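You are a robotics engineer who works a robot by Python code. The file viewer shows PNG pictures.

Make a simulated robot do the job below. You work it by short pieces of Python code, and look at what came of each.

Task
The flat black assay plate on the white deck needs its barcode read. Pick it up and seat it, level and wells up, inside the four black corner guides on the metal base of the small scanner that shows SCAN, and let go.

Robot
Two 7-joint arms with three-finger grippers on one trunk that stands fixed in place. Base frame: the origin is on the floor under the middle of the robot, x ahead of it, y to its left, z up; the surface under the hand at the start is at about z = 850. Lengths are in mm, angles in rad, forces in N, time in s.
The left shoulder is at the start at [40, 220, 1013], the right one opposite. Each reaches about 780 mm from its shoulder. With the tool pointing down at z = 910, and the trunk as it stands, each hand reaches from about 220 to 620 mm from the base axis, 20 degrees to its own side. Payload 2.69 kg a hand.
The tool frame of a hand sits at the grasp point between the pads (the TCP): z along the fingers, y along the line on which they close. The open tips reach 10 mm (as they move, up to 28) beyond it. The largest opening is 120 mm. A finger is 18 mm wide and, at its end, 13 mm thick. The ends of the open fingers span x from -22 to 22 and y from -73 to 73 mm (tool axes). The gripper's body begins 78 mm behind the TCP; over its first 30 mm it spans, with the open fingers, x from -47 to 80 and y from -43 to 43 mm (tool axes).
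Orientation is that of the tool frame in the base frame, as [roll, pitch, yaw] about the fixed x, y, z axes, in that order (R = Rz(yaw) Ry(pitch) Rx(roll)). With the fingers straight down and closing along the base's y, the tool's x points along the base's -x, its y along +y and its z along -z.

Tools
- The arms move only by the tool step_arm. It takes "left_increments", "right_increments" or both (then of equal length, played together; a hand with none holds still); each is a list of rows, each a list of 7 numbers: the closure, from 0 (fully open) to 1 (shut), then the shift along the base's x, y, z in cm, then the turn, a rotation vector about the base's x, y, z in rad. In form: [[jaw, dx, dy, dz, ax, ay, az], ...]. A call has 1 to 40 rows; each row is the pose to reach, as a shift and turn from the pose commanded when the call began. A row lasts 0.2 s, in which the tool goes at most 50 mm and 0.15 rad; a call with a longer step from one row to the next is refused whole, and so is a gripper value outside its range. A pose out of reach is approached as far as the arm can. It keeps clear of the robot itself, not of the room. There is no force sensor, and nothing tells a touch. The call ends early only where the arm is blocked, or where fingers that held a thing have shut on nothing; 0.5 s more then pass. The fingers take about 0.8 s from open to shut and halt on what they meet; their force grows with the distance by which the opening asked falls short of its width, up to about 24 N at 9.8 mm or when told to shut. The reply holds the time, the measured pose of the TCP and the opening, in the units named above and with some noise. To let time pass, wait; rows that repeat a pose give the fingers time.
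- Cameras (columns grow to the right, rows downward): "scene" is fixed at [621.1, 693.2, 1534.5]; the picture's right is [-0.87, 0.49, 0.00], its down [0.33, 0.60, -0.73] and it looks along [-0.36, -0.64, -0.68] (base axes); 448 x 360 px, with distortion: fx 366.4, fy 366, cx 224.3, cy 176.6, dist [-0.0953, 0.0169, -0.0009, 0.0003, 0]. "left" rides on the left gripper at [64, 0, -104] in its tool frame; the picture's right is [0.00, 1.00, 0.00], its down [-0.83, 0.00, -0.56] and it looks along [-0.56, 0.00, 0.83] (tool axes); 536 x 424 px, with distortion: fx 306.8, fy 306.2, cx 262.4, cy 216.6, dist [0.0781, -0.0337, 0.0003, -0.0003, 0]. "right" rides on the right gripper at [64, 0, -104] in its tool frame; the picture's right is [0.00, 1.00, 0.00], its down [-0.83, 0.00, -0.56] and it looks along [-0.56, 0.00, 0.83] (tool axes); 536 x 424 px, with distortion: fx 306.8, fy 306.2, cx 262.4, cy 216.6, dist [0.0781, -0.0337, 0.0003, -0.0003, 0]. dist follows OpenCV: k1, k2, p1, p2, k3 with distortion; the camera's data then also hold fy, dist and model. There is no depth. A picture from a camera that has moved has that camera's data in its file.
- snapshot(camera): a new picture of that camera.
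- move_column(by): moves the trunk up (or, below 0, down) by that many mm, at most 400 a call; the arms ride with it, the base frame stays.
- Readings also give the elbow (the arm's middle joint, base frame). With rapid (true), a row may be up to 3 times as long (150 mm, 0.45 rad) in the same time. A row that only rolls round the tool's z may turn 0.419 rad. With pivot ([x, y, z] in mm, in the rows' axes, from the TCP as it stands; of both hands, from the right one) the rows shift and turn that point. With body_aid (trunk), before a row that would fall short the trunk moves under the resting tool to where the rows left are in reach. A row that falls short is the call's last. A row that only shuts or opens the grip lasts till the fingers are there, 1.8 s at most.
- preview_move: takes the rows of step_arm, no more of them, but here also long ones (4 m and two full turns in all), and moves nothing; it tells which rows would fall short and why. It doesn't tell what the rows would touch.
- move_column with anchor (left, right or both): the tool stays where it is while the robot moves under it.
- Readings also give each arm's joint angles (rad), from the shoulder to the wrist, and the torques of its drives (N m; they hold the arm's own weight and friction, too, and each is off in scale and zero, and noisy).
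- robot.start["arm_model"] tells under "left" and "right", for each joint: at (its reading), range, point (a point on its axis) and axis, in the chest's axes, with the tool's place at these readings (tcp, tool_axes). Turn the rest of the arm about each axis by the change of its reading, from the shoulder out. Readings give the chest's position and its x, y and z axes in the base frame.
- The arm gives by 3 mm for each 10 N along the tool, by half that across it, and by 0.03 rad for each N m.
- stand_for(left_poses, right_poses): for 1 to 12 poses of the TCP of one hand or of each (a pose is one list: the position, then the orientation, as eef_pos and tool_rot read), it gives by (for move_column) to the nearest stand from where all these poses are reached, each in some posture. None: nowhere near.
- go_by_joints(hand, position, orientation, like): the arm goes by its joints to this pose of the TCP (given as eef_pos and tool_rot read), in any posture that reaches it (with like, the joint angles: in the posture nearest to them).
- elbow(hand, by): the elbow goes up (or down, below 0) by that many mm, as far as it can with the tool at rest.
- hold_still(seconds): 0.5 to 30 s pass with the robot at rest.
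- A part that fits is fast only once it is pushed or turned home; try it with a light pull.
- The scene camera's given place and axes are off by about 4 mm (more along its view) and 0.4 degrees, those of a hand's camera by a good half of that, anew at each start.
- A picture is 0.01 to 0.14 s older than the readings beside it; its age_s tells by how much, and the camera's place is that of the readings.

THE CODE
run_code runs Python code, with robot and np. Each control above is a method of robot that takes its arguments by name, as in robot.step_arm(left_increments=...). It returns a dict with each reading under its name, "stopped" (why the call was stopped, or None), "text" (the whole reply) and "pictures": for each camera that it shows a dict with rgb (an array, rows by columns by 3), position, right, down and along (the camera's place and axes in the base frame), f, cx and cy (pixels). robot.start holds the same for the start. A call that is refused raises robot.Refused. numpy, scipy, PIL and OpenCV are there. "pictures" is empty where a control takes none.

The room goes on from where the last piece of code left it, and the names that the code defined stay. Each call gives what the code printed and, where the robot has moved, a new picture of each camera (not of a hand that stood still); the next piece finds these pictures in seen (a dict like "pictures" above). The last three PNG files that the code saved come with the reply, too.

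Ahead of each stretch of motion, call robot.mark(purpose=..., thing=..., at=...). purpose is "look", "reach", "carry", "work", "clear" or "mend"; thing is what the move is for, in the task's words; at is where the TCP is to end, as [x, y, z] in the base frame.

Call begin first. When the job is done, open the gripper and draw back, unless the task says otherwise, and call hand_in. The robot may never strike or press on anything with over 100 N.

Request:
begin()

```text
The code runs in /workdir/runs/start0.
time: 0.0
left_eef_pos: [315.2, 297.1, 1046.7]
left_tool_rot: [3.141, 0.0, 3.141]
left_grip_width: 119.9
left_joint angles: [2.957, 1.058, 1.222, 1.854, 2.199, 1.96, -2.307]
left_joint torques: [7.77, -6.17, 4.71, -3.37, 0.0, 0.03, -0.06]
left_elbow: [135.2, 458.6, 1149.9]
right_eef_pos: [342.1, -24.7, 1076.3]
right_tool_rot: [-3.141, 0.0, 3.141]
right_grip_width: 119.8
right_joint angles: [2.96, 0.199, 1.189, 1.442, -0.583, -1.641, 1.073]
right_joint torques: [10.02, 2.46, 4.34, -4.73, 0.06, -0.02, 0.0]
right_elbow: [202.7, -252.1, 1255.0]
trunk travel left (down, up): [-380.0, 58.0]
chest position: [22.3, 0.1, 1020.5]
chest axes: [[0.932, 0.0, -0.3625], [0.0, 1.0, 0.0], [0.3625, 0.0, 0.932]]
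at 0 s; pictures: scene, right, left
```

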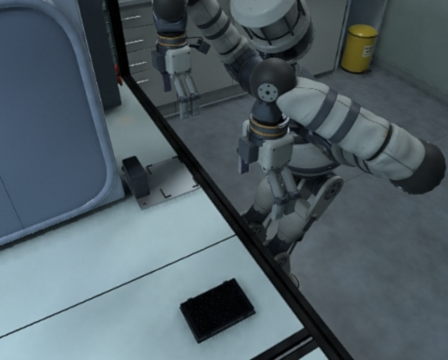

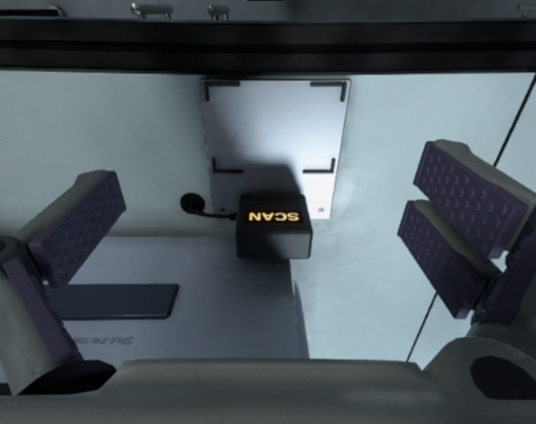

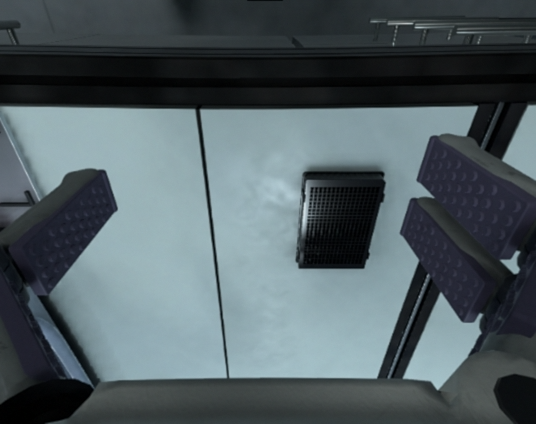

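```python
from PIL import Image
import cv2
S=robot.start
print(S.keys())
for k,p in S['pictures'].items():
    print(k,{a:(b if a!='rgb' else b.shape) for a,b in p.items()})
print(S['arm_model'])
def up(p,name,box=None,s=3,gamma=1.0):
    im=p['rgb']
    if box: im=im[box[1]:box[3],box[0]:box[2]]
    im=cv2.resize(im,None,fx=s,fy=s,interpolation=cv2.INTER_CUBIC)
    im=(255*(im/255.)**gamma).astype(np.uint8)
    Image.fromarray(im).save(name)
P0=S['pictures']
up(P0['scene'],'a.png',s=3,gamma=.7)
up(P0['right'],'b.png',(160,50,380,280),s=5,gamma=.7)
up(P0['left'],'c.png',(270,150,410,290),s=7,gamma=.6)
```

```text
dict_keys(['stopped', 'text', 'time', 'left_eef_pos', 'left_tool_rot', 'left_grip_width', 'left_joint angles', 'left_joint torques', 'left_elbow', 'right_eef_pos', 'right_tool_rot', 'right_grip_width', 'right_joint angles', 'right_joint torques', 'right_elbow', 'trunk travel left (down, up)', 'chest position', 'chest axes', 'pictures', 'arm_model'])
scene {'position': array([ 621.1,  693.2, 1534.5]), 'right': array([-0.8734,  0.4871,  0.    ]), 'down': array([ 0.3321,  0.5954, -0.7316]), 'along': array([-0.3564, -0.639 , -0.6817]), 'f': 366.4, 'cx': 224.3, 'cy': 176.6, 'fy': 366.0, 'dist': array([-0.0953,  0.0169, -0.0009,  0.0003,  0.    ]), 'model': 'radial', 'age_s': 0.046, 'rgb': (360, 448, 3)}
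right {'position': array([ 277.9,  -26.1, 1179.7]), 'right': array([-3.3e-03,  1.0e+00, -8.0e-04]), 'down': array([0.8318, 0.0032, 0.555 ]), 'along': array([ 0.555 ,  0.0012, -0.8318]), 'f': 306.8, 'cx': 262.4, 'cy': 216.6, 'fy': 306.2, 'dist': array([ 0.0781, -0.0337,  0.0003, -0.0003,  0.    ]), 'model': 'radial', 'age_s': 0.034, 'rgb': (424, 536, 3)}
left {'position': array([ 253.3,  297.6, 1149.1]), 'right': array([4.e-03, 1.e+00, 6.e-04]), 'down': array([ 0.8307, -0.0037,  0.5567]), 'along': array([ 0.5567, -0.0016, -0.8307]), 'f': 306.8, 'cx': 262.4, 'cy': 216.6, 'fy': 306.2, 'dist': array([ 0.0781, -0.0337,  0.0003, -0.0003,  0.    ]), 'model': 'radial', 'age_s': 0.027, 'rgb': (424, 536, 3)}
{'left': {'at': [2.95729, 1.05819, 1.22156, 1.85337, 2.19894, 1.95931, -2.30733], 'range': [[-1.15192, 2.96706], [-0.40143, 2.56563], [-2.56563, 2.56563], [0.03491, 2.51327], [-2.86234, 2.86234], [-2.00713, 2.00713], [-3.00197, 3.00197]], 'point': [[20.0, 154.2, 0.0], [20.0, 220.2, 0.0], [27.9, 296.4, 42.1], [59.9, 460.9, 161.4], [104.3, 422.0, 230.1], [185.1, 296.7, 335.9], [205.0, 296.7, 284.6]], 'axis': [[0.0, -1.0, 0.0], [-0.9831, 0.0, 0.1833], [-0.0899, -0.8715, -0.4821], [0.8691, 0.1678, -0.4653], [-0.442, 0.6856, -0.5784], [0.6903, 0.6718, 0.2687], [-0.3626, -0.0001, 0.932]], 'slides': [False, False, False, False, False, False, False], 'tcp': [265.0, 296.7, 130.5], 'tool_axes': [[-0.932, 0.0, -0.3626], [0.0, 1.0, 0.0001], [0.3626, 0.0001, -0.932]]}, 'right': {'at': [2.96008, 0.19914, 1.18927, 1.44129, -0.58329, -1.64009, 1.07373], 'range': [[-1.15192, 2.96706], [-0.40143, 2.56563], [-2.56563, 2.56563], [0.03491, 2.51327], [-2.86234, 2.86234], [-2.00713, 2.00713], [-3.00197, 3.00197]], 'point': [[20.0, -154.2, 0.0], [20.0, -220.2, 0.0], [35.5, -237.5, 84.2], [82.9, -252.1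, 284.0], [122.4, -185.6, 331.0], [199.0, -25.3, 374.3], [218.9, -25.3, 323.0]], 'axis': [[0.0, -1.0, 0.0], [0.9836, 0.0, -0.1806], [0.177, -0.1978, 0.9641], [-0.8995, 0.365, 0.2401], [0.4189, 0.8766, 0.2369], [0.819, -0.4774, 0.3182], [0.3621, -0.0001, -0.9321]], 'slides': [False, False, False, False, False, False, False], 'tcp': [278.8, -25.4, 168.9], 'tool_axes': [[-0.9321, 0.0006, -0.3621], [0.0006, 1.0, 0.0002], [0.3621, -0.0001, -0.9321]]}}
at 0 s; pictures: a.png, b.png, c.png
```

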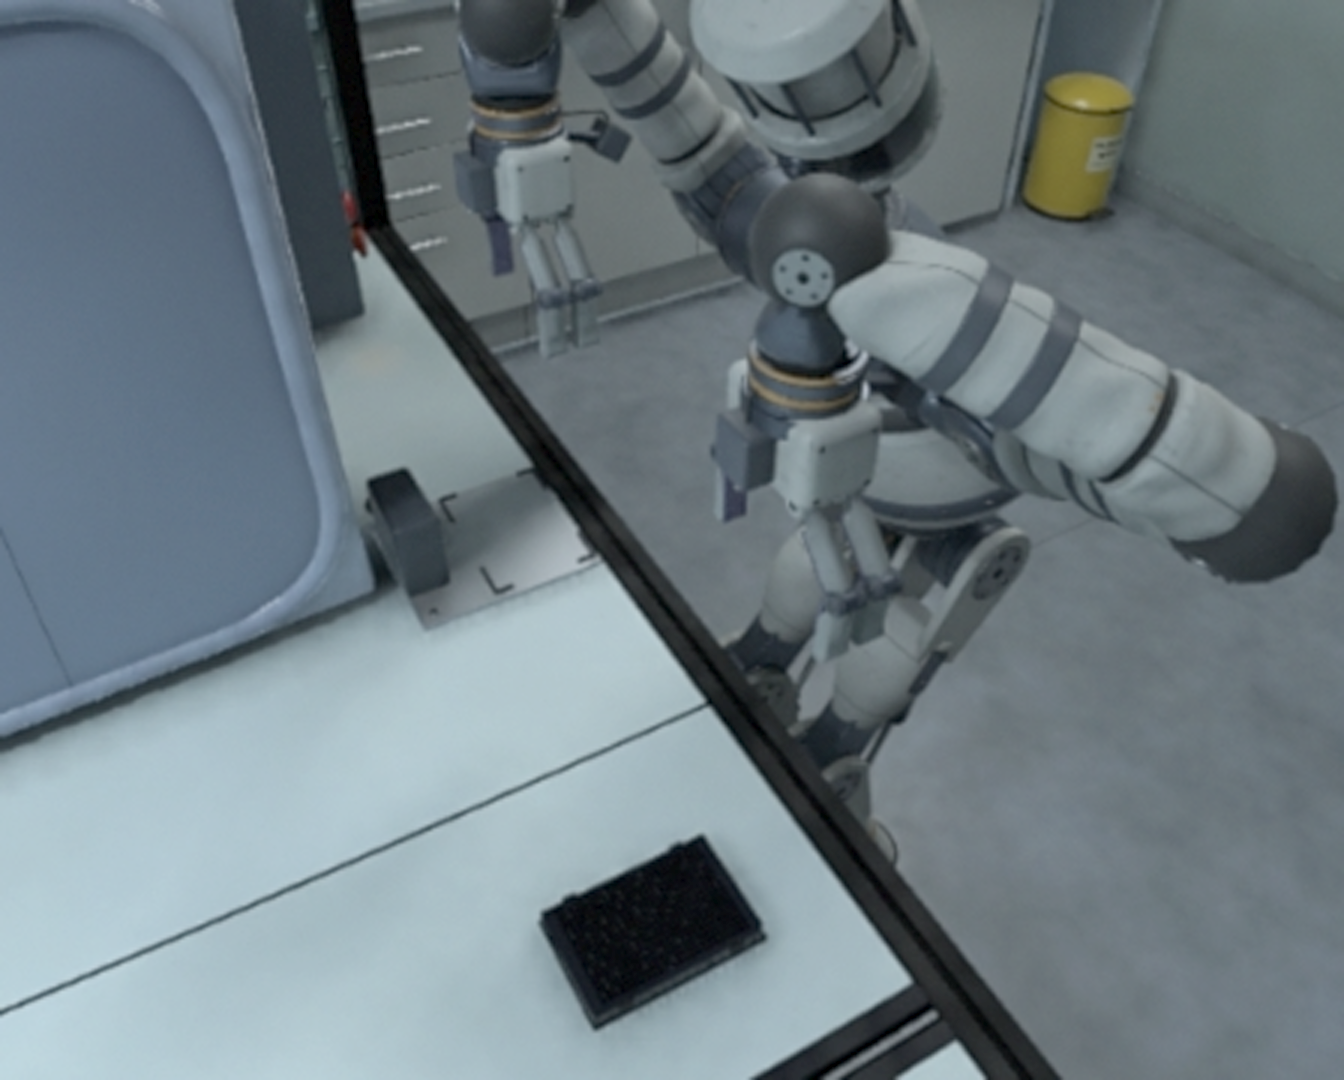

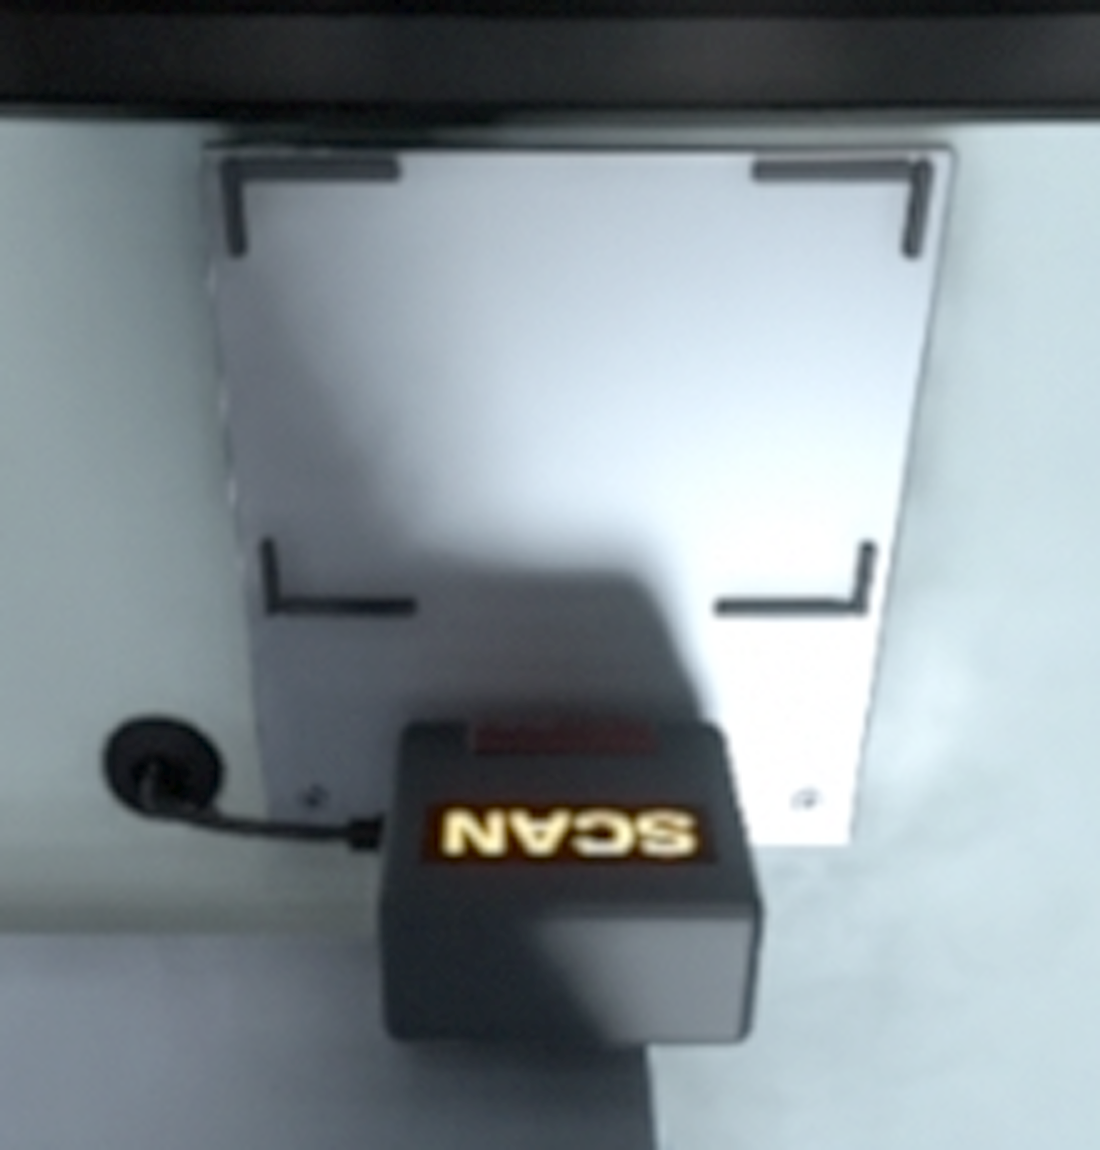

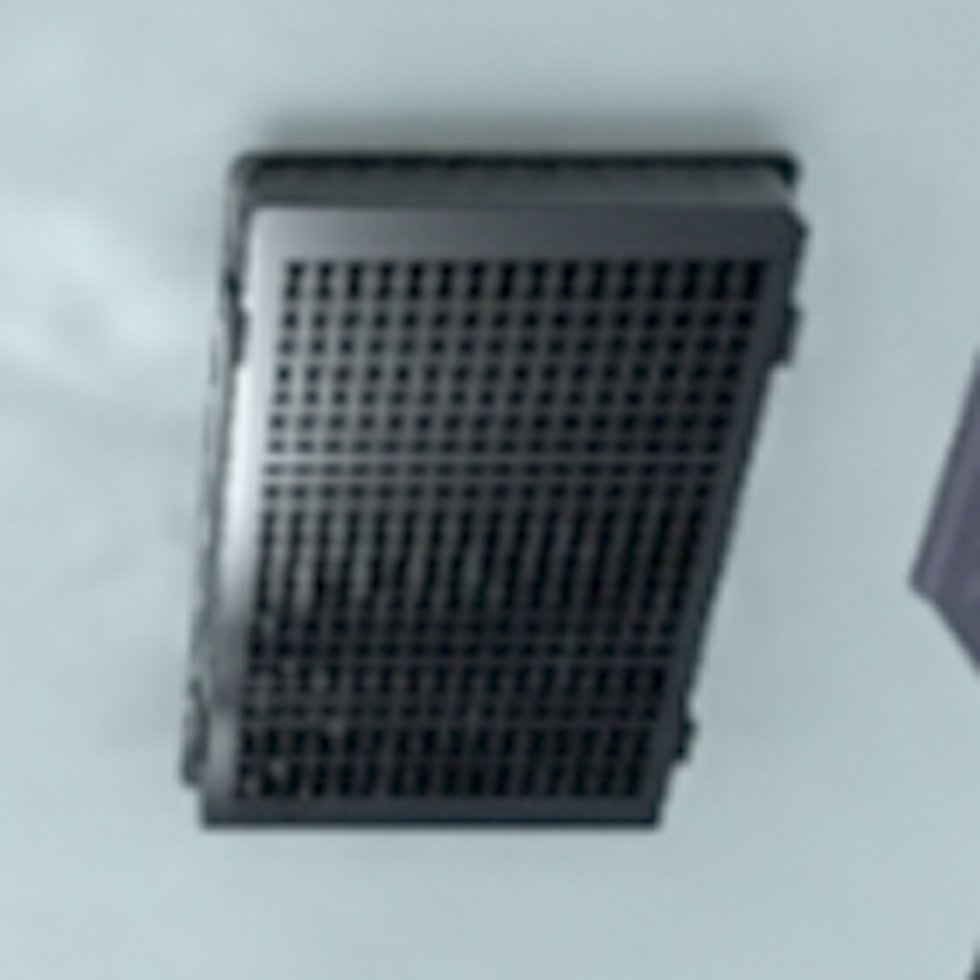

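```python
def K(p): return np.array([[p['f'],0,p['cx']],[0,p['fy'],p['cy']],[0,0,1.]])
def Rc(p):
    M=np.array([p['right'],p['down'],p['along']]).T
    u,_,v=np.linalg.svd(M); return u@v
def ray(p,uv):
    n=cv2.undistortPointsIter(np.array([[uv]],float),K(p),np.array(p['dist'],float),None,None,(3,100,1e-9))[0,0]
    d=Rc(p)@np.array([n[0],n[1],1]); return np.array(p['position'],float),d/np.linalg.norm(d)
def onz(p,uv,z):
    o,d=ray(p,uv); return o+d*(z-o[2])/d[2]
def proj(p,X):
    X=np.atleast_2d(np.array(X,float)); c=(X-p['position'])@Rc(p)
    return cv2.projectPoints(c,np.zeros(3),np.zeros(3),K(p),np.array(p['dist'],float))[0][:,0]
def tri(*obs):
    A=np.zeros((3,3));b=np.zeros(3);rs=[ray(*o) for o in obs]
    for o,d in rs:
        M=np.eye(3)-np.outer(d,d);A+=M;b+=M@o
    X=np.linalg.solve(A,b)
    return X.round(1),[round(np.linalg.norm(np.cross(X-o,d)),1) for o,d in rs]
def un(uv,box,s): return ((uv[0]+.5)/s-.5+box[0],(uv[1]+.5)/s-.5+box[1])
np.set_printoptions(suppress=True,precision=3)
sc=lambda *uv:(P0['scene'],un(uv,(0,0),3))
ri=lambda *uv:(P0['right'],un(uv,(160,50),5))
le=lambda *uv:(P0['left'],un(uv,(270,150),7))
print('base corner',tri(sc(427,629),ri(852,843)))
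print('guide far left',tri(sc(497,593),ri(862,607)))
print('guide far right',tri(sc(441,499),ri(272,607)))
print('screw',tri(sc(433,610),ri(806,798)))
print('plate top far right',tri(sc(543,915),le(203,826)))
print('plate top far left',tri(sc(598,1012),le(660,826)))
print('plate bottom near left',tri(sc(766,936),le(797,157)))
print('plate top near right',tri(sc(702,836),le(250,208)))
print('seam',tri(sc(712,704),(P0['left'],(198.5,107))))
for z in (850,853,856):
    print(z,[onz(*ri(*q),z).round(1) for q in [(233,170),(920,170),(862,607),(272,607)]])
for z in (850,864):
    print(z,[onz(*le(*q),z).round(1) for q in [(235,155),(800,155),(250,208),(808,208),(660,826),(203,826)]])
up(P0['scene'],'a.png',(110,140,220,220),s=10,gamma=.7)
up(P0['scene'],'b.png',(170,265,270,355),s=10,gamma=.5)
up(P0['left'],'c.png',s=2,gamma=.5)
```

```text
base corner (array([501.4,  60.2, 851.6]), [np.float64(2.5), np.float64(2.5)])
guide far left (array([434.1,  53. , 854.7]), [np.float64(3.1), np.float64(3.1)])
guide far right (array([434. , -83.6, 856.2]), [np.float64(3.5), np.float64(3.5)])
screw (array([488.4,  45.6, 853.6]), [np.float64(4.4), np.float64(4.4)])
plate top far right (array([525.9, 343.4, 858.9]), [np.float64(0.7), np.float64(0.7)])
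plate top far left (array([523.2, 423. , 862.9]), [np.float64(0.9), np.float64(0.9)])
plate bottom near left (array([399.8, 425.2, 847.5]), [np.float64(1.7), np.float64(1.7)])
plate top near right (array([402.3, 342.3, 856.5]), [np.float64(0.5), np.float64(0.5)])
seam (array([331.4, 236.1, 843.5]), [np.float64(0.3), np.float64(0.3)])
850 [array([339.5, -81.8, 850. ]), array([339.2,  54.1, 850. ]), array([433.3,  55.5, 850. ]), array([433.8, -82.5, 850. ])]
853 [array([338.9, -81.3, 853. ]), array([338.7,  53.4, 853. ]), array([431.9,  54.8, 853. ]), array([432.3, -82. , 853. ])]
856 [array([338.3, -80.8, 856. ]), array([338.1,  52.7, 856. ]), array([430.5,  54.1, 856. ]), array([430.9, -81.5, 856. ])]
850 [array([396.2, 340.7, 850. ]), array([397.1, 425.6, 850. ]), array([405.2, 343.6, 850. ]), array([406. , 428.8, 850. ]), array([534.7, 429.3, 850. ]), array([534.9, 344.3, 850. ])]
864 [array([389.5, 338.6, 864. ]), array([390.3, 419.6, 864. ]), array([398.1, 341.5, 864. ]), array([398.9, 422.7, 864. ]), array([521.5, 423.1, 864. ]), array([521.7, 342.1, 864. ])]
at 0 s; pictures: a.png, b.png, c.png
```

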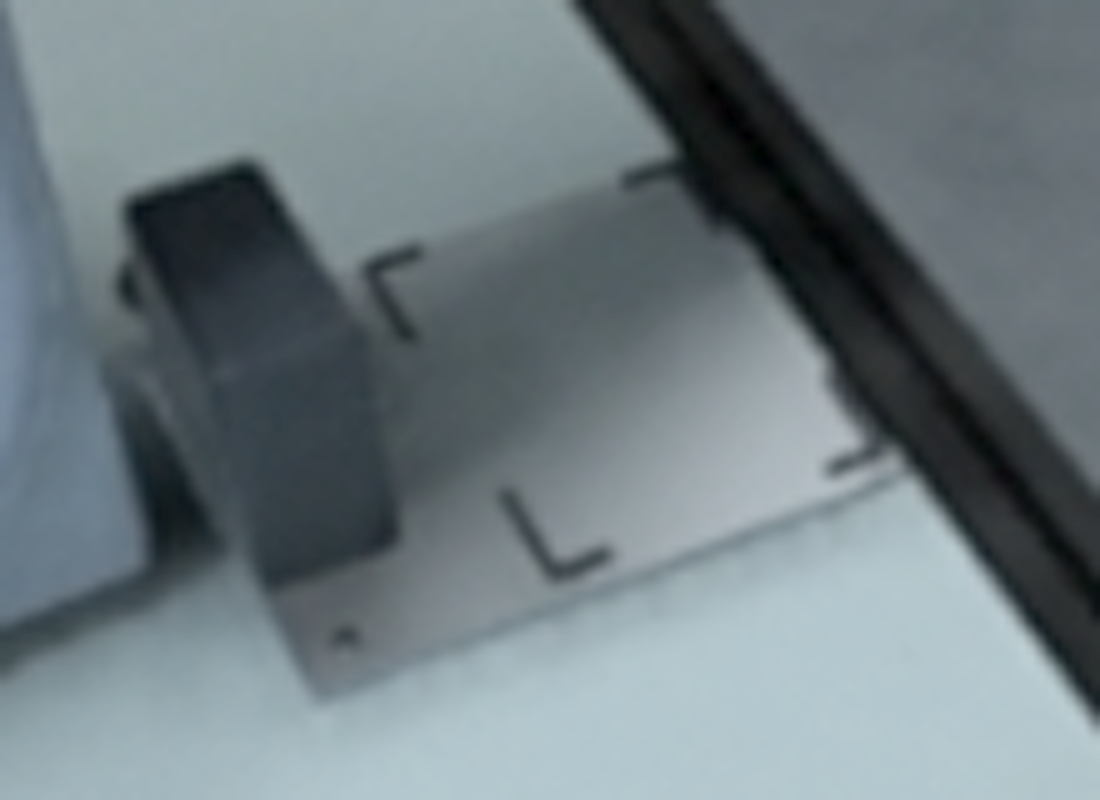

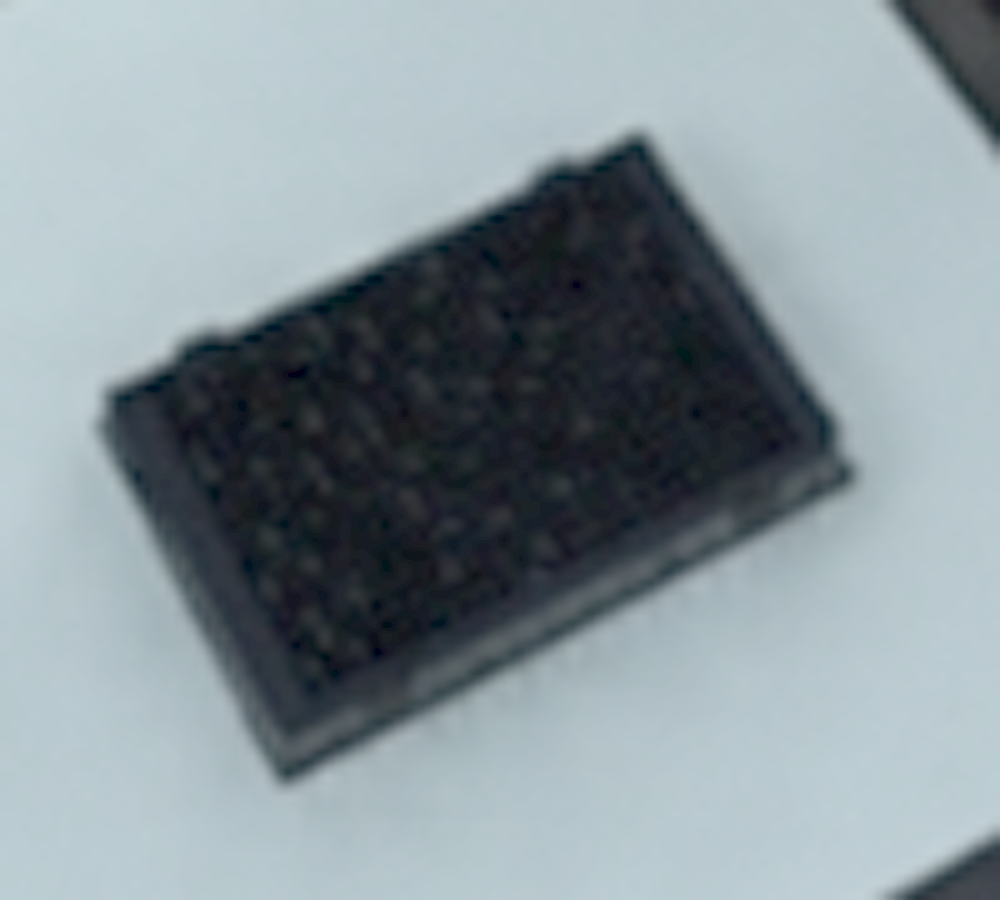

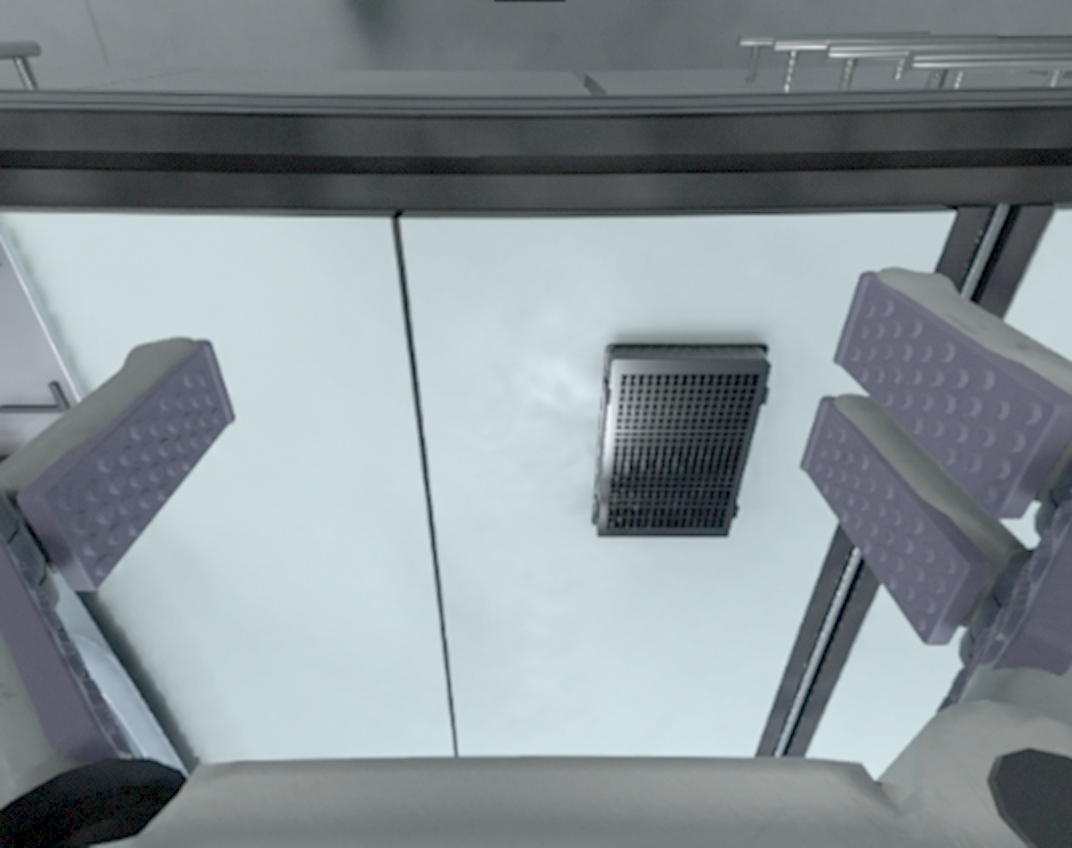

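```python
def avg(cam,n=8):
    ps=[robot.snapshot(camera=cam)['pictures'][cam] for _ in range(n)]
    p=dict(ps[0]); 
    p['rgbf']=np.mean([q['rgb'].astype(float) for q in ps],0); p['rgb']=p['rgbf'].round().astype(np.uint8)
    for k in ('position','right','down','along'): p[k]=np.mean([q[k] for q in ps],0)
    print(cam,p['position'],np.std([q['position'] for q in ps],0),p['along'],np.std([q['along'] for q in ps],0))
    return p
A0={c:avg(c) for c in ('scene','left','right')}
up(A0['scene'],'a.png',(225,230,345,360),s=8,gamma=.45)
up(A0['right'],'b.png',s=2,gamma=.5)
up(A0['scene'],'c.png',(170,265,270,355),s=10,gamma=.5)
for ang in (-np.pi/2,np.pi/2):
    rows=[[0,14.5,8.6,-10,0,0,0],[0,14.5,8.6,-17.5,0,0,0],[0,14.5,8.6,-10,0,0,0],[0,7,-31.1,-10,0,0,ang],[0,7,-31.1,-17.5,0,0,ang]]
    print(robot.preview_move(left_increments=rows)['text'])
```

```text
scene [ 621.1  693.2 1534.5] [0. 0. 0.] [-0.356 -0.639 -0.682] [0. 0. 0.]
left [ 253.3  297.6 1149.1] [0. 0. 0.] [ 0.557 -0.002 -0.831] [0. 0. 0.]
right [ 277.9  -26.1 1179.7] [0. 0. 0.] [ 0.555  0.001 -0.832] [0. 0. 0.]
left hand would fall short: row 4, 5 (row 4: joint 6, 7 at its end (1 is at the shoulder); short by 96.0 mm and 0.367 rad; the last pose is in reach with the trunk moved by 50.0 mm; with body_aid the robot looks for a place from which the rows are in reach)
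left hand would fall short: row 4, 5 (row 4: the arm would meet the other arm; short by 66.0 mm and 0.262 rad; the last pose is in reach with the trunk moved by 50.0 mm; with body_aid the robot looks for a place from which the rows are in reach)
at 0 s; pictures: scene, a.png, b.png, c.png
```

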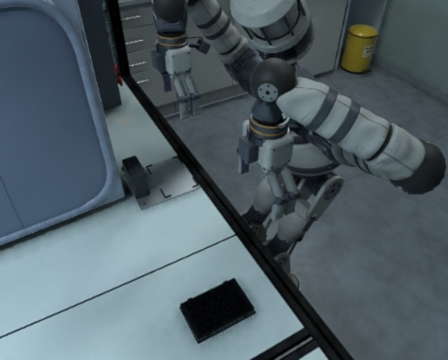

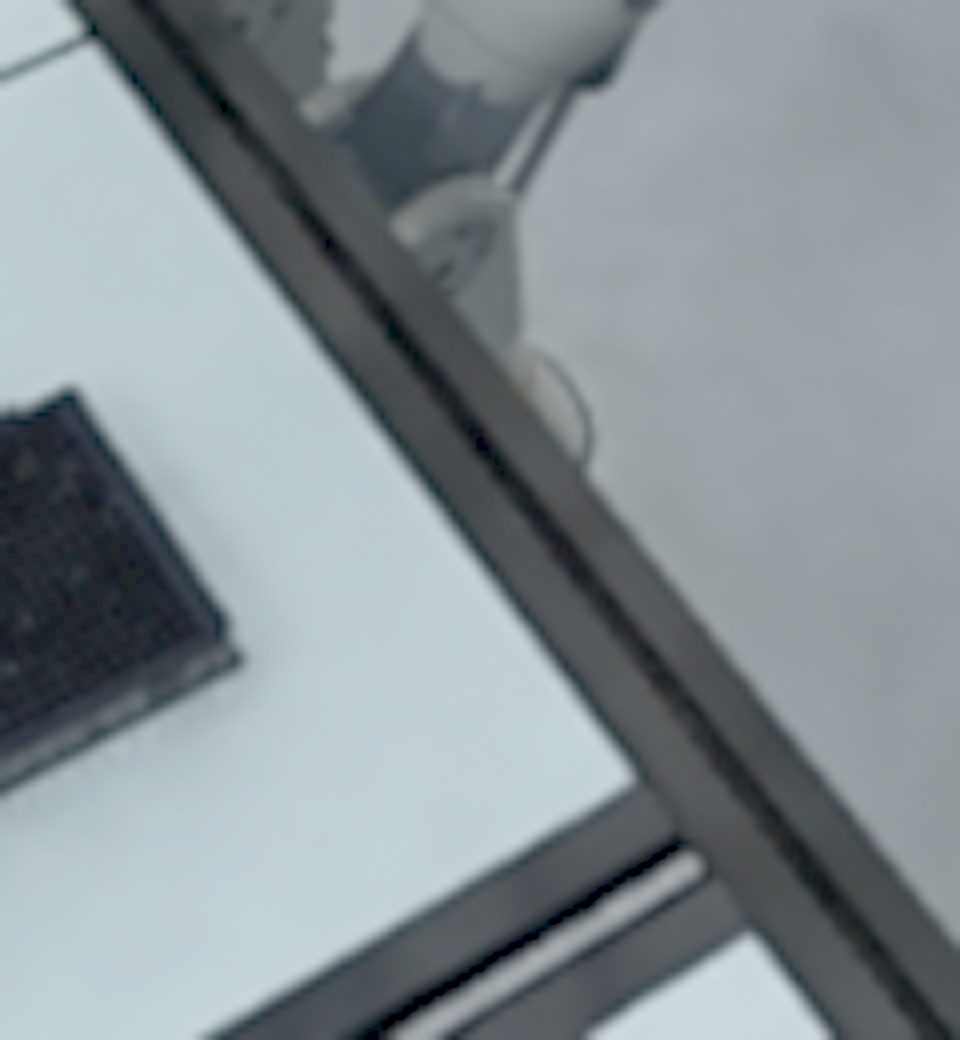

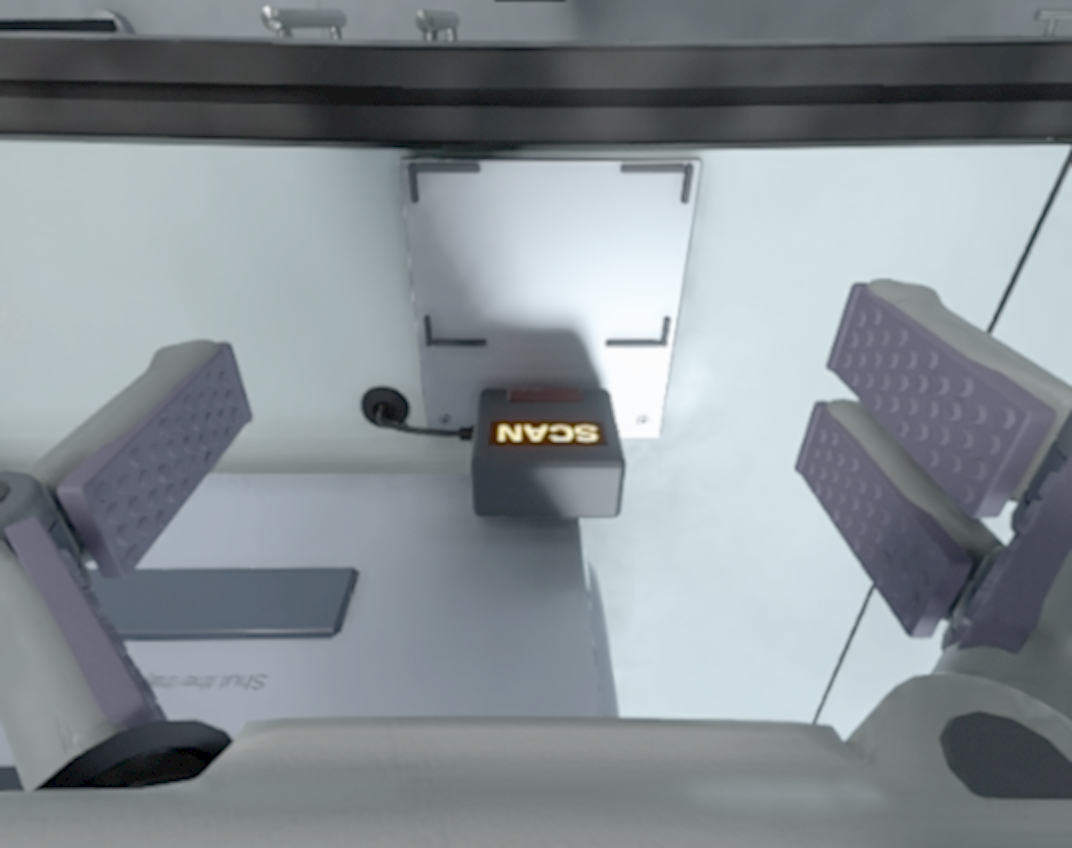

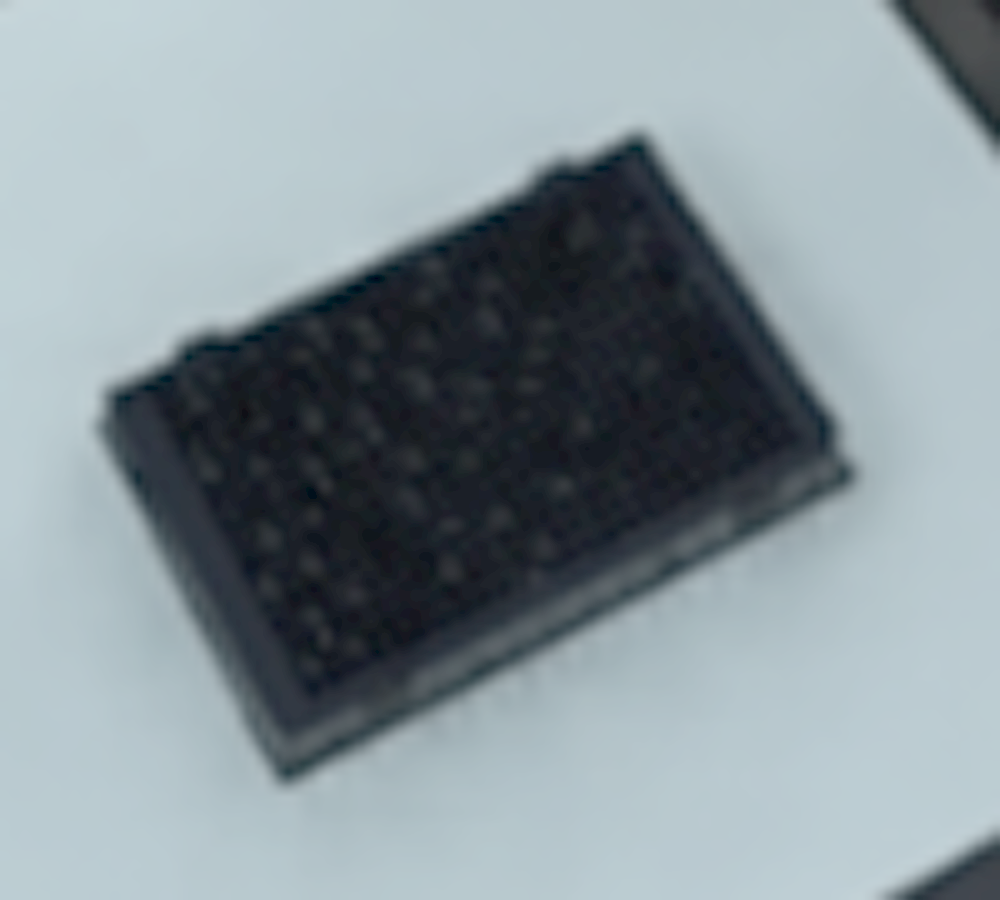

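```python
from scipy.spatial.transform import Rotation as Rot
from scipy.optimize import least_squares
s2=lambda *uv:(A0['scene'],un(uv,(225,230),8))
print('rail scene',[onz(*s2(*q),846).round(1) for q in [(636,780),(750,930),(660,665),(700,615)]])
r2=lambda *uv:(A0['right'],un(uv,(0,0),2))
print('rail right',[onz(*r2(*q),850).round(1) for q in [(800,149),(800,96),(800,44)]])
l2=lambda *uv:(A0['left'],un(uv,(0,0),2))
print('rail left',[onz(*l2(*q),850).round(1) for q in [(600,215),(600,164),(600,114),(957,210),(1054,207)]])
s3=lambda *uv:(A0['scene'],un(uv,(110,140),10))
print('scanner top',tri(s3(358,325),ri(762,905)),tri(s3(215,378),ri(750,1040)),tri(s3(252,157),ri(380,905)))
print('instrument',tri(s3(148,565),r2(577,474)), onz(*r2(300,474),850))
for yaw in (np.pi/2,-np.pi/2):
    print(yaw,robot.stand_for(left_poses=[[460,383,872,np.pi,0,np.pi],[460,383,950,np.pi,0,np.pi],[385,-14,950,np.pi,0,yaw],[385,-14,875,np.pi,0,yaw]])['text'])
for ang in (-np.pi/2,np.pi/2):
    rows=[[0,14.5,8.6,-10,0,0,0],[0,14.5,8.6,-17.5,0,0,0],[0,14.5,8.6,-12,0,0,0],[0,7,-31.1,-12,0,0,ang],[0,7,-31.1,-17.5,0,0,ang]]
    rr=[[0,-3,-27,-2,0,0,0]]*5
    print(robot.preview_move(left_increments=rows,right_increments=rr)['text'])
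```

```text
rail scene [array([335., 498., 846.]), array([334.4, 541.2, 846. ]), array([311.4, 477. , 846. ]), array([294.1, 471.3, 846. ])]
rail right [array([331.5, 106.7, 850. ]), array([309.3, 100.8, 850. ]), array([289.4,  95.4, 850. ])]
rail left [array([330. , 332.6, 850. ]), array([308.1, 331.1, 850. ]), array([288.5, 329.7, 850. ]), array([330.7, 495.8, 850. ]), array([330.2, 538.4, 850. ])]
scanner top (array([464.8,  22.3, 930.7]), [np.float64(3.9), np.float64(3.9)]) (array([501.9,  23.1, 929.9]), [np.float64(4.2), np.float64(4.2)]) (array([466.5, -55.1, 928.6]), [np.float64(3.7), np.float64(3.7)])
instrument (array([526.4,   6. , 861.4]), [np.float64(4.4), np.float64(4.4)]) [ 530.9   -176.152  850.   ]
1.5707963267948966 by: None
-1.5707963267948966 by: None
left hand would fall short: row 4, 5 (row 4: joint 6, 7 at its end (1 is at the shoulder); short by 93.0 mm and 0.367 rad; the last pose is in reach with the trunk moved by 50.0 mm; with body_aid the robot looks for a place from which the rows are in reach)
every row is in reach
at 0 s; pictures: scene
```

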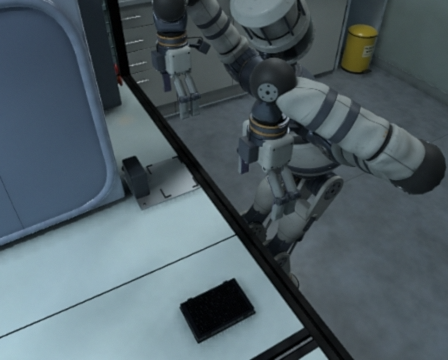

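```python
print('post foot',onz(*sc(375,228),848),'red thing',onz(*sc(358,250),848),'dark box',onz(*sc(362,315),848))
def toolcam(p,pos,rot):
    R=Rot.from_euler('xyz',rot).as_matrix(); q=dict(p)
    q['position']=R.T@(np.array(p['position'])-np.array(pos))
    for k in ('right','down','along'): q[k]=R.T@np.array(p[k])
    return q
TC=toolcam(P0['left'],S['left_eef_pos'],S['left_tool_rot']); print(TC['position'],TC['right'],TC['along'])
def ony(p,uv,y):
    o,d=ray(p,uv); return o+d*(y-o[1])/d[1]
for q,y in [((210,341),-60),((234,419),-60),((862,276),60),((835,360),60),((822,400),60),((801,467),60)]:
    print(ony(TC,un(q,(0,0),2),y))
def ease(n):
    t=np.arange(1,n+1)/n; return t*t*(3-2*t)
cmdL=np.array([315.2,297.1,1046.7])
tgt=np.array([450,383,935.])
e=ease(9); t=np.arange(1,10)/9
d=(tgt-cmdL)/10
rowsL=[[0.13*a,d[0]*a,d[1]*a,d[2]*a**1.4,0,0,0] for a in e]
rowsR=[[0,0,-22.5*a,0,0,0,0] for a in e]
print(robot.preview_move(left_increments=rowsL,right_increments=rowsR)['text'])
rows=[rowsL[-1],[0,13.5,8.6,-17.5,0,0,0],[0,13.5,8.6,-12,0,0,0],[0,7,-32.1,-12,0,0,np.pi/2],[0,7,-32.1,-17.5,0,0,np.pi/2],[0,7,-32.1,-5,0,0,np.pi/2]]
print(robot.preview_move(left_increments=rows,right_increments=[rowsR[-1]]*6)['text'])
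```

```text
post foot [ 321.436 -658.719  848.   ] red thing [ 358.993 -611.527  848.   ] dark box [ 401.366 -454.889  848.   ]
[  61.9      0.524 -102.4  ] [-0.003  1.    -0.   ] [-0.557 -0.002  0.831]
[ 10.228 -60.      6.975]
[ -7.187 -60.      6.493]
[23.105 60.     5.436]
[ 6.569 60.     5.422]
[-2.448 60.     5.53 ]
[-19.349  60.      5.562]
every row is in reach
every row is in reach
at 0 s; pictures: scene
```

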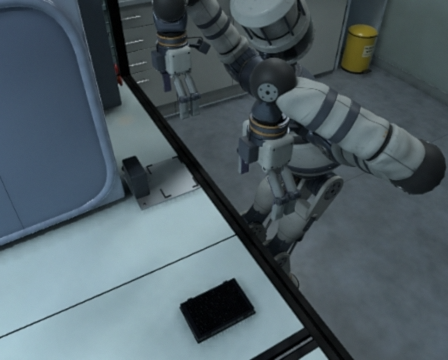

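```python
robot.mark(purpose='reach',thing='flat black assay plate',at=[450,383,935])
r1=robot.step_arm(left_increments=rowsL,right_increments=rowsR)
cmdL=tgt.copy()
print(r1['text'])
A1={c:avg(c,6) for c in ('left','right')}
up(A1['left'],'a.png',s=2,gamma=.6)
TC1=toolcam(r1['pictures']['left'],r1['left_eef_pos'],r1['left_tool_rot']); print(TC1['position'],TC1['right'],TC1['along'])
print(robot.snapshot(camera='left')['text'])
```

```text
time: 2.2
left_eef_pos: [450.3, 381.8, 933.8]
left_tool_rot: [3.138, -0.002, 3.136]
left_grip_width: 105.3
left_joint angles: [2.529, 1.004, 1.182, 1.41, 1.852, 1.735, -2.777]
left_joint torques: [12.37, -4.56, 5.77, -1.9, -0.12, -0.05, -0.03]
left_elbow: [193.3, 449.9, 1104.4]
right_eef_pos: [341.0, -251.7, 1077.8]
right_tool_rot: [3.138, 0.0, 3.14]
right_grip_width: 119.8
right_joint angles: [2.936, 0.853, 1.241, 1.684, -0.88, -1.93, 0.853]
right_joint torques: [9.8, -5.75, 5.22, -2.91, 0.03, -0.09, 0.02]
right_elbow: [162.6, -421.3, 1186.8]
left joints allow a turn about the tool's z of: [0.175, -5.934]
right joints allow a turn about the tool's z of: [2.094, -3.84]
trunk travel left (down, up): [-380.0, 58.0]
chest position: [22.4, -0.0, 1020.1]
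chest axes: [[0.9317, 0.0, -0.3633], [0.0, 1.0, 0.0001], [0.3633, -0.0001, 0.9317]]
left [ 387.3  382.6 1037.8] [0. 0. 0.] [ 0.554 -0.003 -0.832] [0. 0. 0.]
right [ 277.  -253.1 1179.9] [0. 0. 0.] [ 0.555  0.004 -0.832] [0. 0. 0.]
Traceback (most recent call last):
  File "code6", line 8, in <module>
    TC1=toolcam(r1['pictures']['left'],r1['left_eef_pos'],r1['left_tool_rot']); print(TC1['position'],TC1['right'],TC1['along'])
                ~~~~~~~~~~~~~~^^^^^^^^
KeyError: 'left'
at 2 s; pictures: scene, right, left, a.png
```

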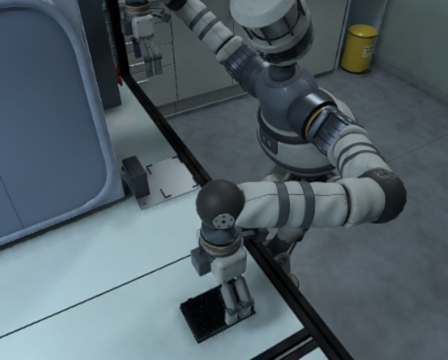

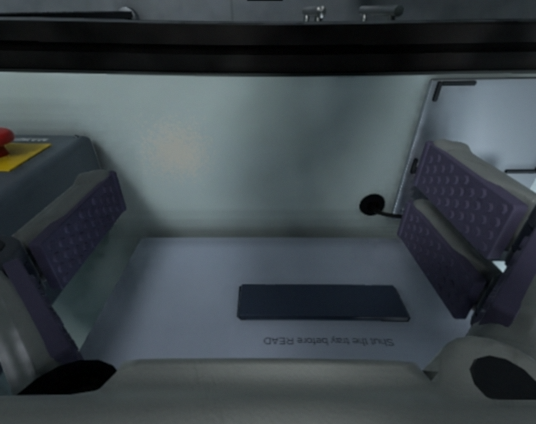

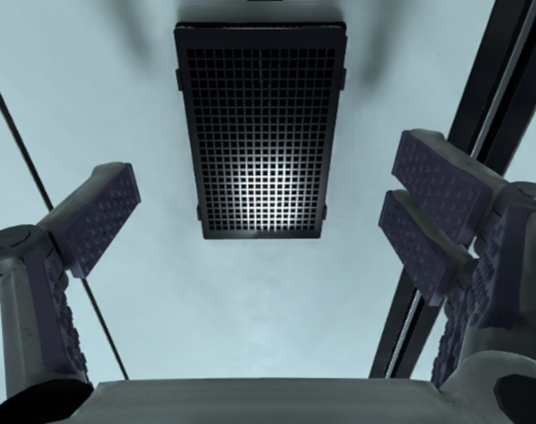

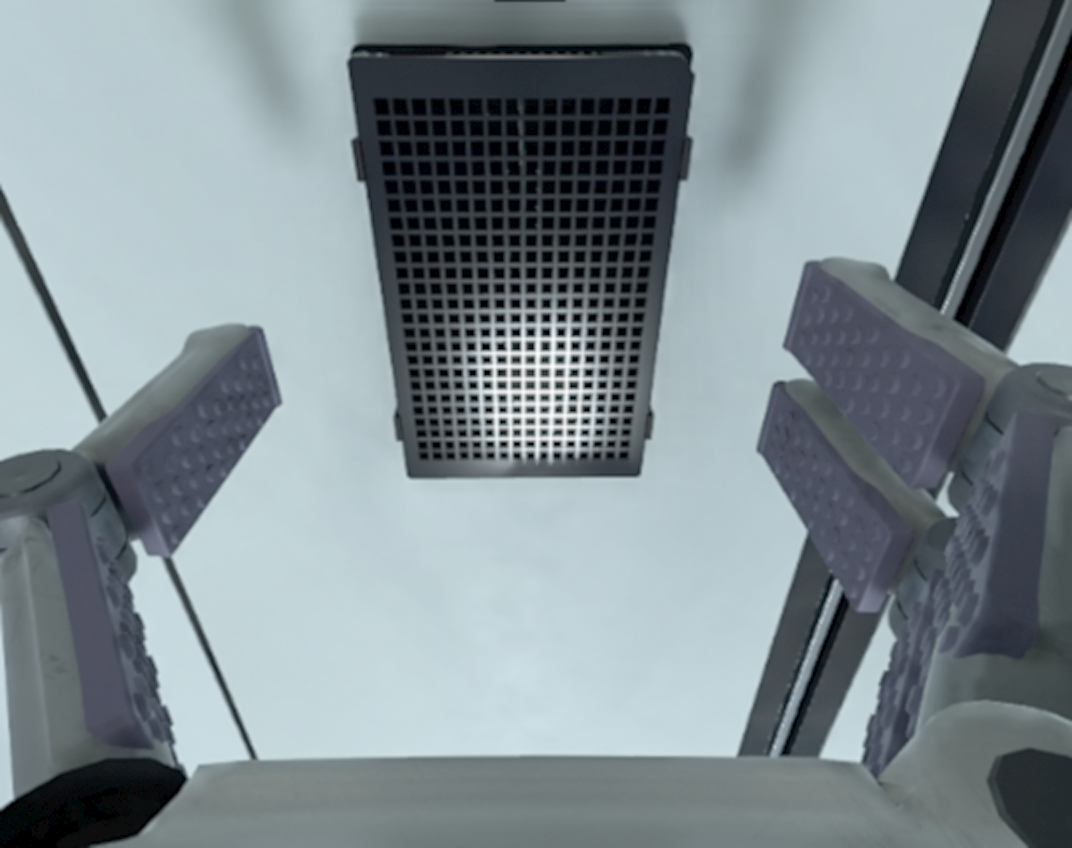

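```python
sn=robot.snapshot(camera='left'); print(sn['text'][:300])
TC1=toolcam(A1['left'],r1['left_eef_pos'],r1['left_tool_rot']); print(TC1['position'],TC1['right'],TC1['along'])
for q,y in [((261,328),-52.6),((282,403),-52.6),((806,263),52.6),((784,345),52.6),((776,384),52.6),((757,450),52.6)]:
    print(ony(TC,un(q,(0,0),2),y))
def gridfit(p,c4,rowsrange=range(24),show=None):
    # c4: pixel centres of wells (0,0),(0,15),(23,15),(23,0)
    G=lambda i,j:np.array([(i-11.5)*4.5,(j-7.5)*4.5,0.])
    ob=np.array([G(0,0),G(0,15),G(23,15),G(23,0)]); D=np.array(p['dist'],float)
    ok,rv,tv=cv2.solvePnP(ob,np.array(c4,float),K(p),D,flags=cv2.SOLVEPNP_IPPE)
    g=np.log(p['rgbf'].mean(2)+8).astype(np.float32)
    for it in range(4):
        O=[];U=[]
        a=np.linspace(-2.25,2.25,18,endpoint=False)+.125; X,Y=np.meshgrid(a,a,indexing='ij')
        for i in rowsrange:
            for j in range(16):
                if i in (0,23) or j in (0,15): continue
                pts=G(i,j)+np.stack([X.ravel(),Y.ravel(),0*X.ravel()],1)
                uv=cv2.projectPoints(pts,rv,tv,K(p),D)[0].reshape(18,18,2).astype(np.float32)
                v=cv2.remap(g,uv[...,0],uv[...,1],cv2.INTER_CUBIC); v=v.mean()-v
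                dx=np.angle((v*np.exp(2j*np.pi*X/4.5)).sum())*4.5/2/np.pi; dy=np.angle((v*np.exp(2j*np.pi*Y/4.5)).sum())*4.5/2/np.pi
                if it>0 and max(abs(dx),abs(dy))>.6: continue
                O.append(G(i,j)); U.append(cv2.projectPoints((G(i,j)+[dx,dy,0])[None],rv,tv,K(p),D)[0].ravel())
        O=np.array(O);U=np.array(U)
        ok,rv,tv=cv2.solvePnP(O,U,K(p),D,rv,tv,True)
    res=cv2.projectPoints(O,rv,tv,K(p),D)[0][:,0]-U
    Rp=Rc(p)@cv2.Rodrigues(rv)[0]; Tp=Rc(p)@tv.ravel()+p['position']
    print('n',len(O),'rms',res.std(),'centre',Tp,'rpy',Rot.from_matrix(Rp).as_euler('xyz').round(4))
    return Rp,Tp
c4=[un(q,(0,0),2) for q in [(381,106),(663,105),(624,456),(423,457)]]
Rp,Tp=gridfit(A1['left'],c4)
l1=lambda *uv:(A1['left'],un(uv,(0,0),2))
print(tri(l1(408,477),le(203,826)),tri(l1(640,476),le(660,826)),tri(l1(353,45),le(235,155)),tri(l1(692,44),le(800,155)))
print([onz(*l1(*q),Tp[2]).round(1) for q in [(348,58),(692,57),(640,476),(408,477)]])
r3=lambda *uv:(A1['right'],uv)
print('guide',tri(r3(438.5,84.5),ri(233,170)),'grommet',tri(r3(371.5,205),ri(163,765)))
up(A1['left'],'a.png',(165,10,360,100),s=6,gamma=.5)
up(A1['right'],'b.png',(350,60,536,230),s=6,gamma=.6)
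```

```text
taken
[  63.211    0.821 -103.872] [-0.004  1.     0.   ] [-0.556 -0.003  0.831]
[ 10.236 -52.6    13.103]
[ -7.495 -52.6    13.448]
[23.456 52.6   11.835]
[ 6.718 52.6   11.928]
[-1.729 52.6   10.943]
[-19.276  52.6    11.846]
n 308 rms 0.1112599258489297 centre [456.682 381.732 868.707] rpy [-0.004  0.    -0.008]
(array([517.2, 341.3, 868.8]), [np.float64(0.1), np.float64(0.1)]) (array([520.2, 422.4, 865.5]), [np.float64(0.2), np.float64(0.2)]) (array([393.5, 340.3, 855. ]), [np.float64(0.5), np.float64(0.5)]) (array([393.9, 423.5, 856.2]), [np.float64(0.5), np.float64(0.5)])
[array([395.2, 342.2, 868.7]), array([395.7, 421.5, 868.7]), array([517.9, 421.6, 868.7]), array([517.4, 341.3, 868.7])]
guide (array([339.3, -81.2, 853.6]), [np.float64(0.5), np.float64(0.5)]) grommet (array([ 480. , -114.3,  847.2]), [np.float64(1.0), np.float64(1.0)])
at 2 s; pictures: a.png, b.png
```

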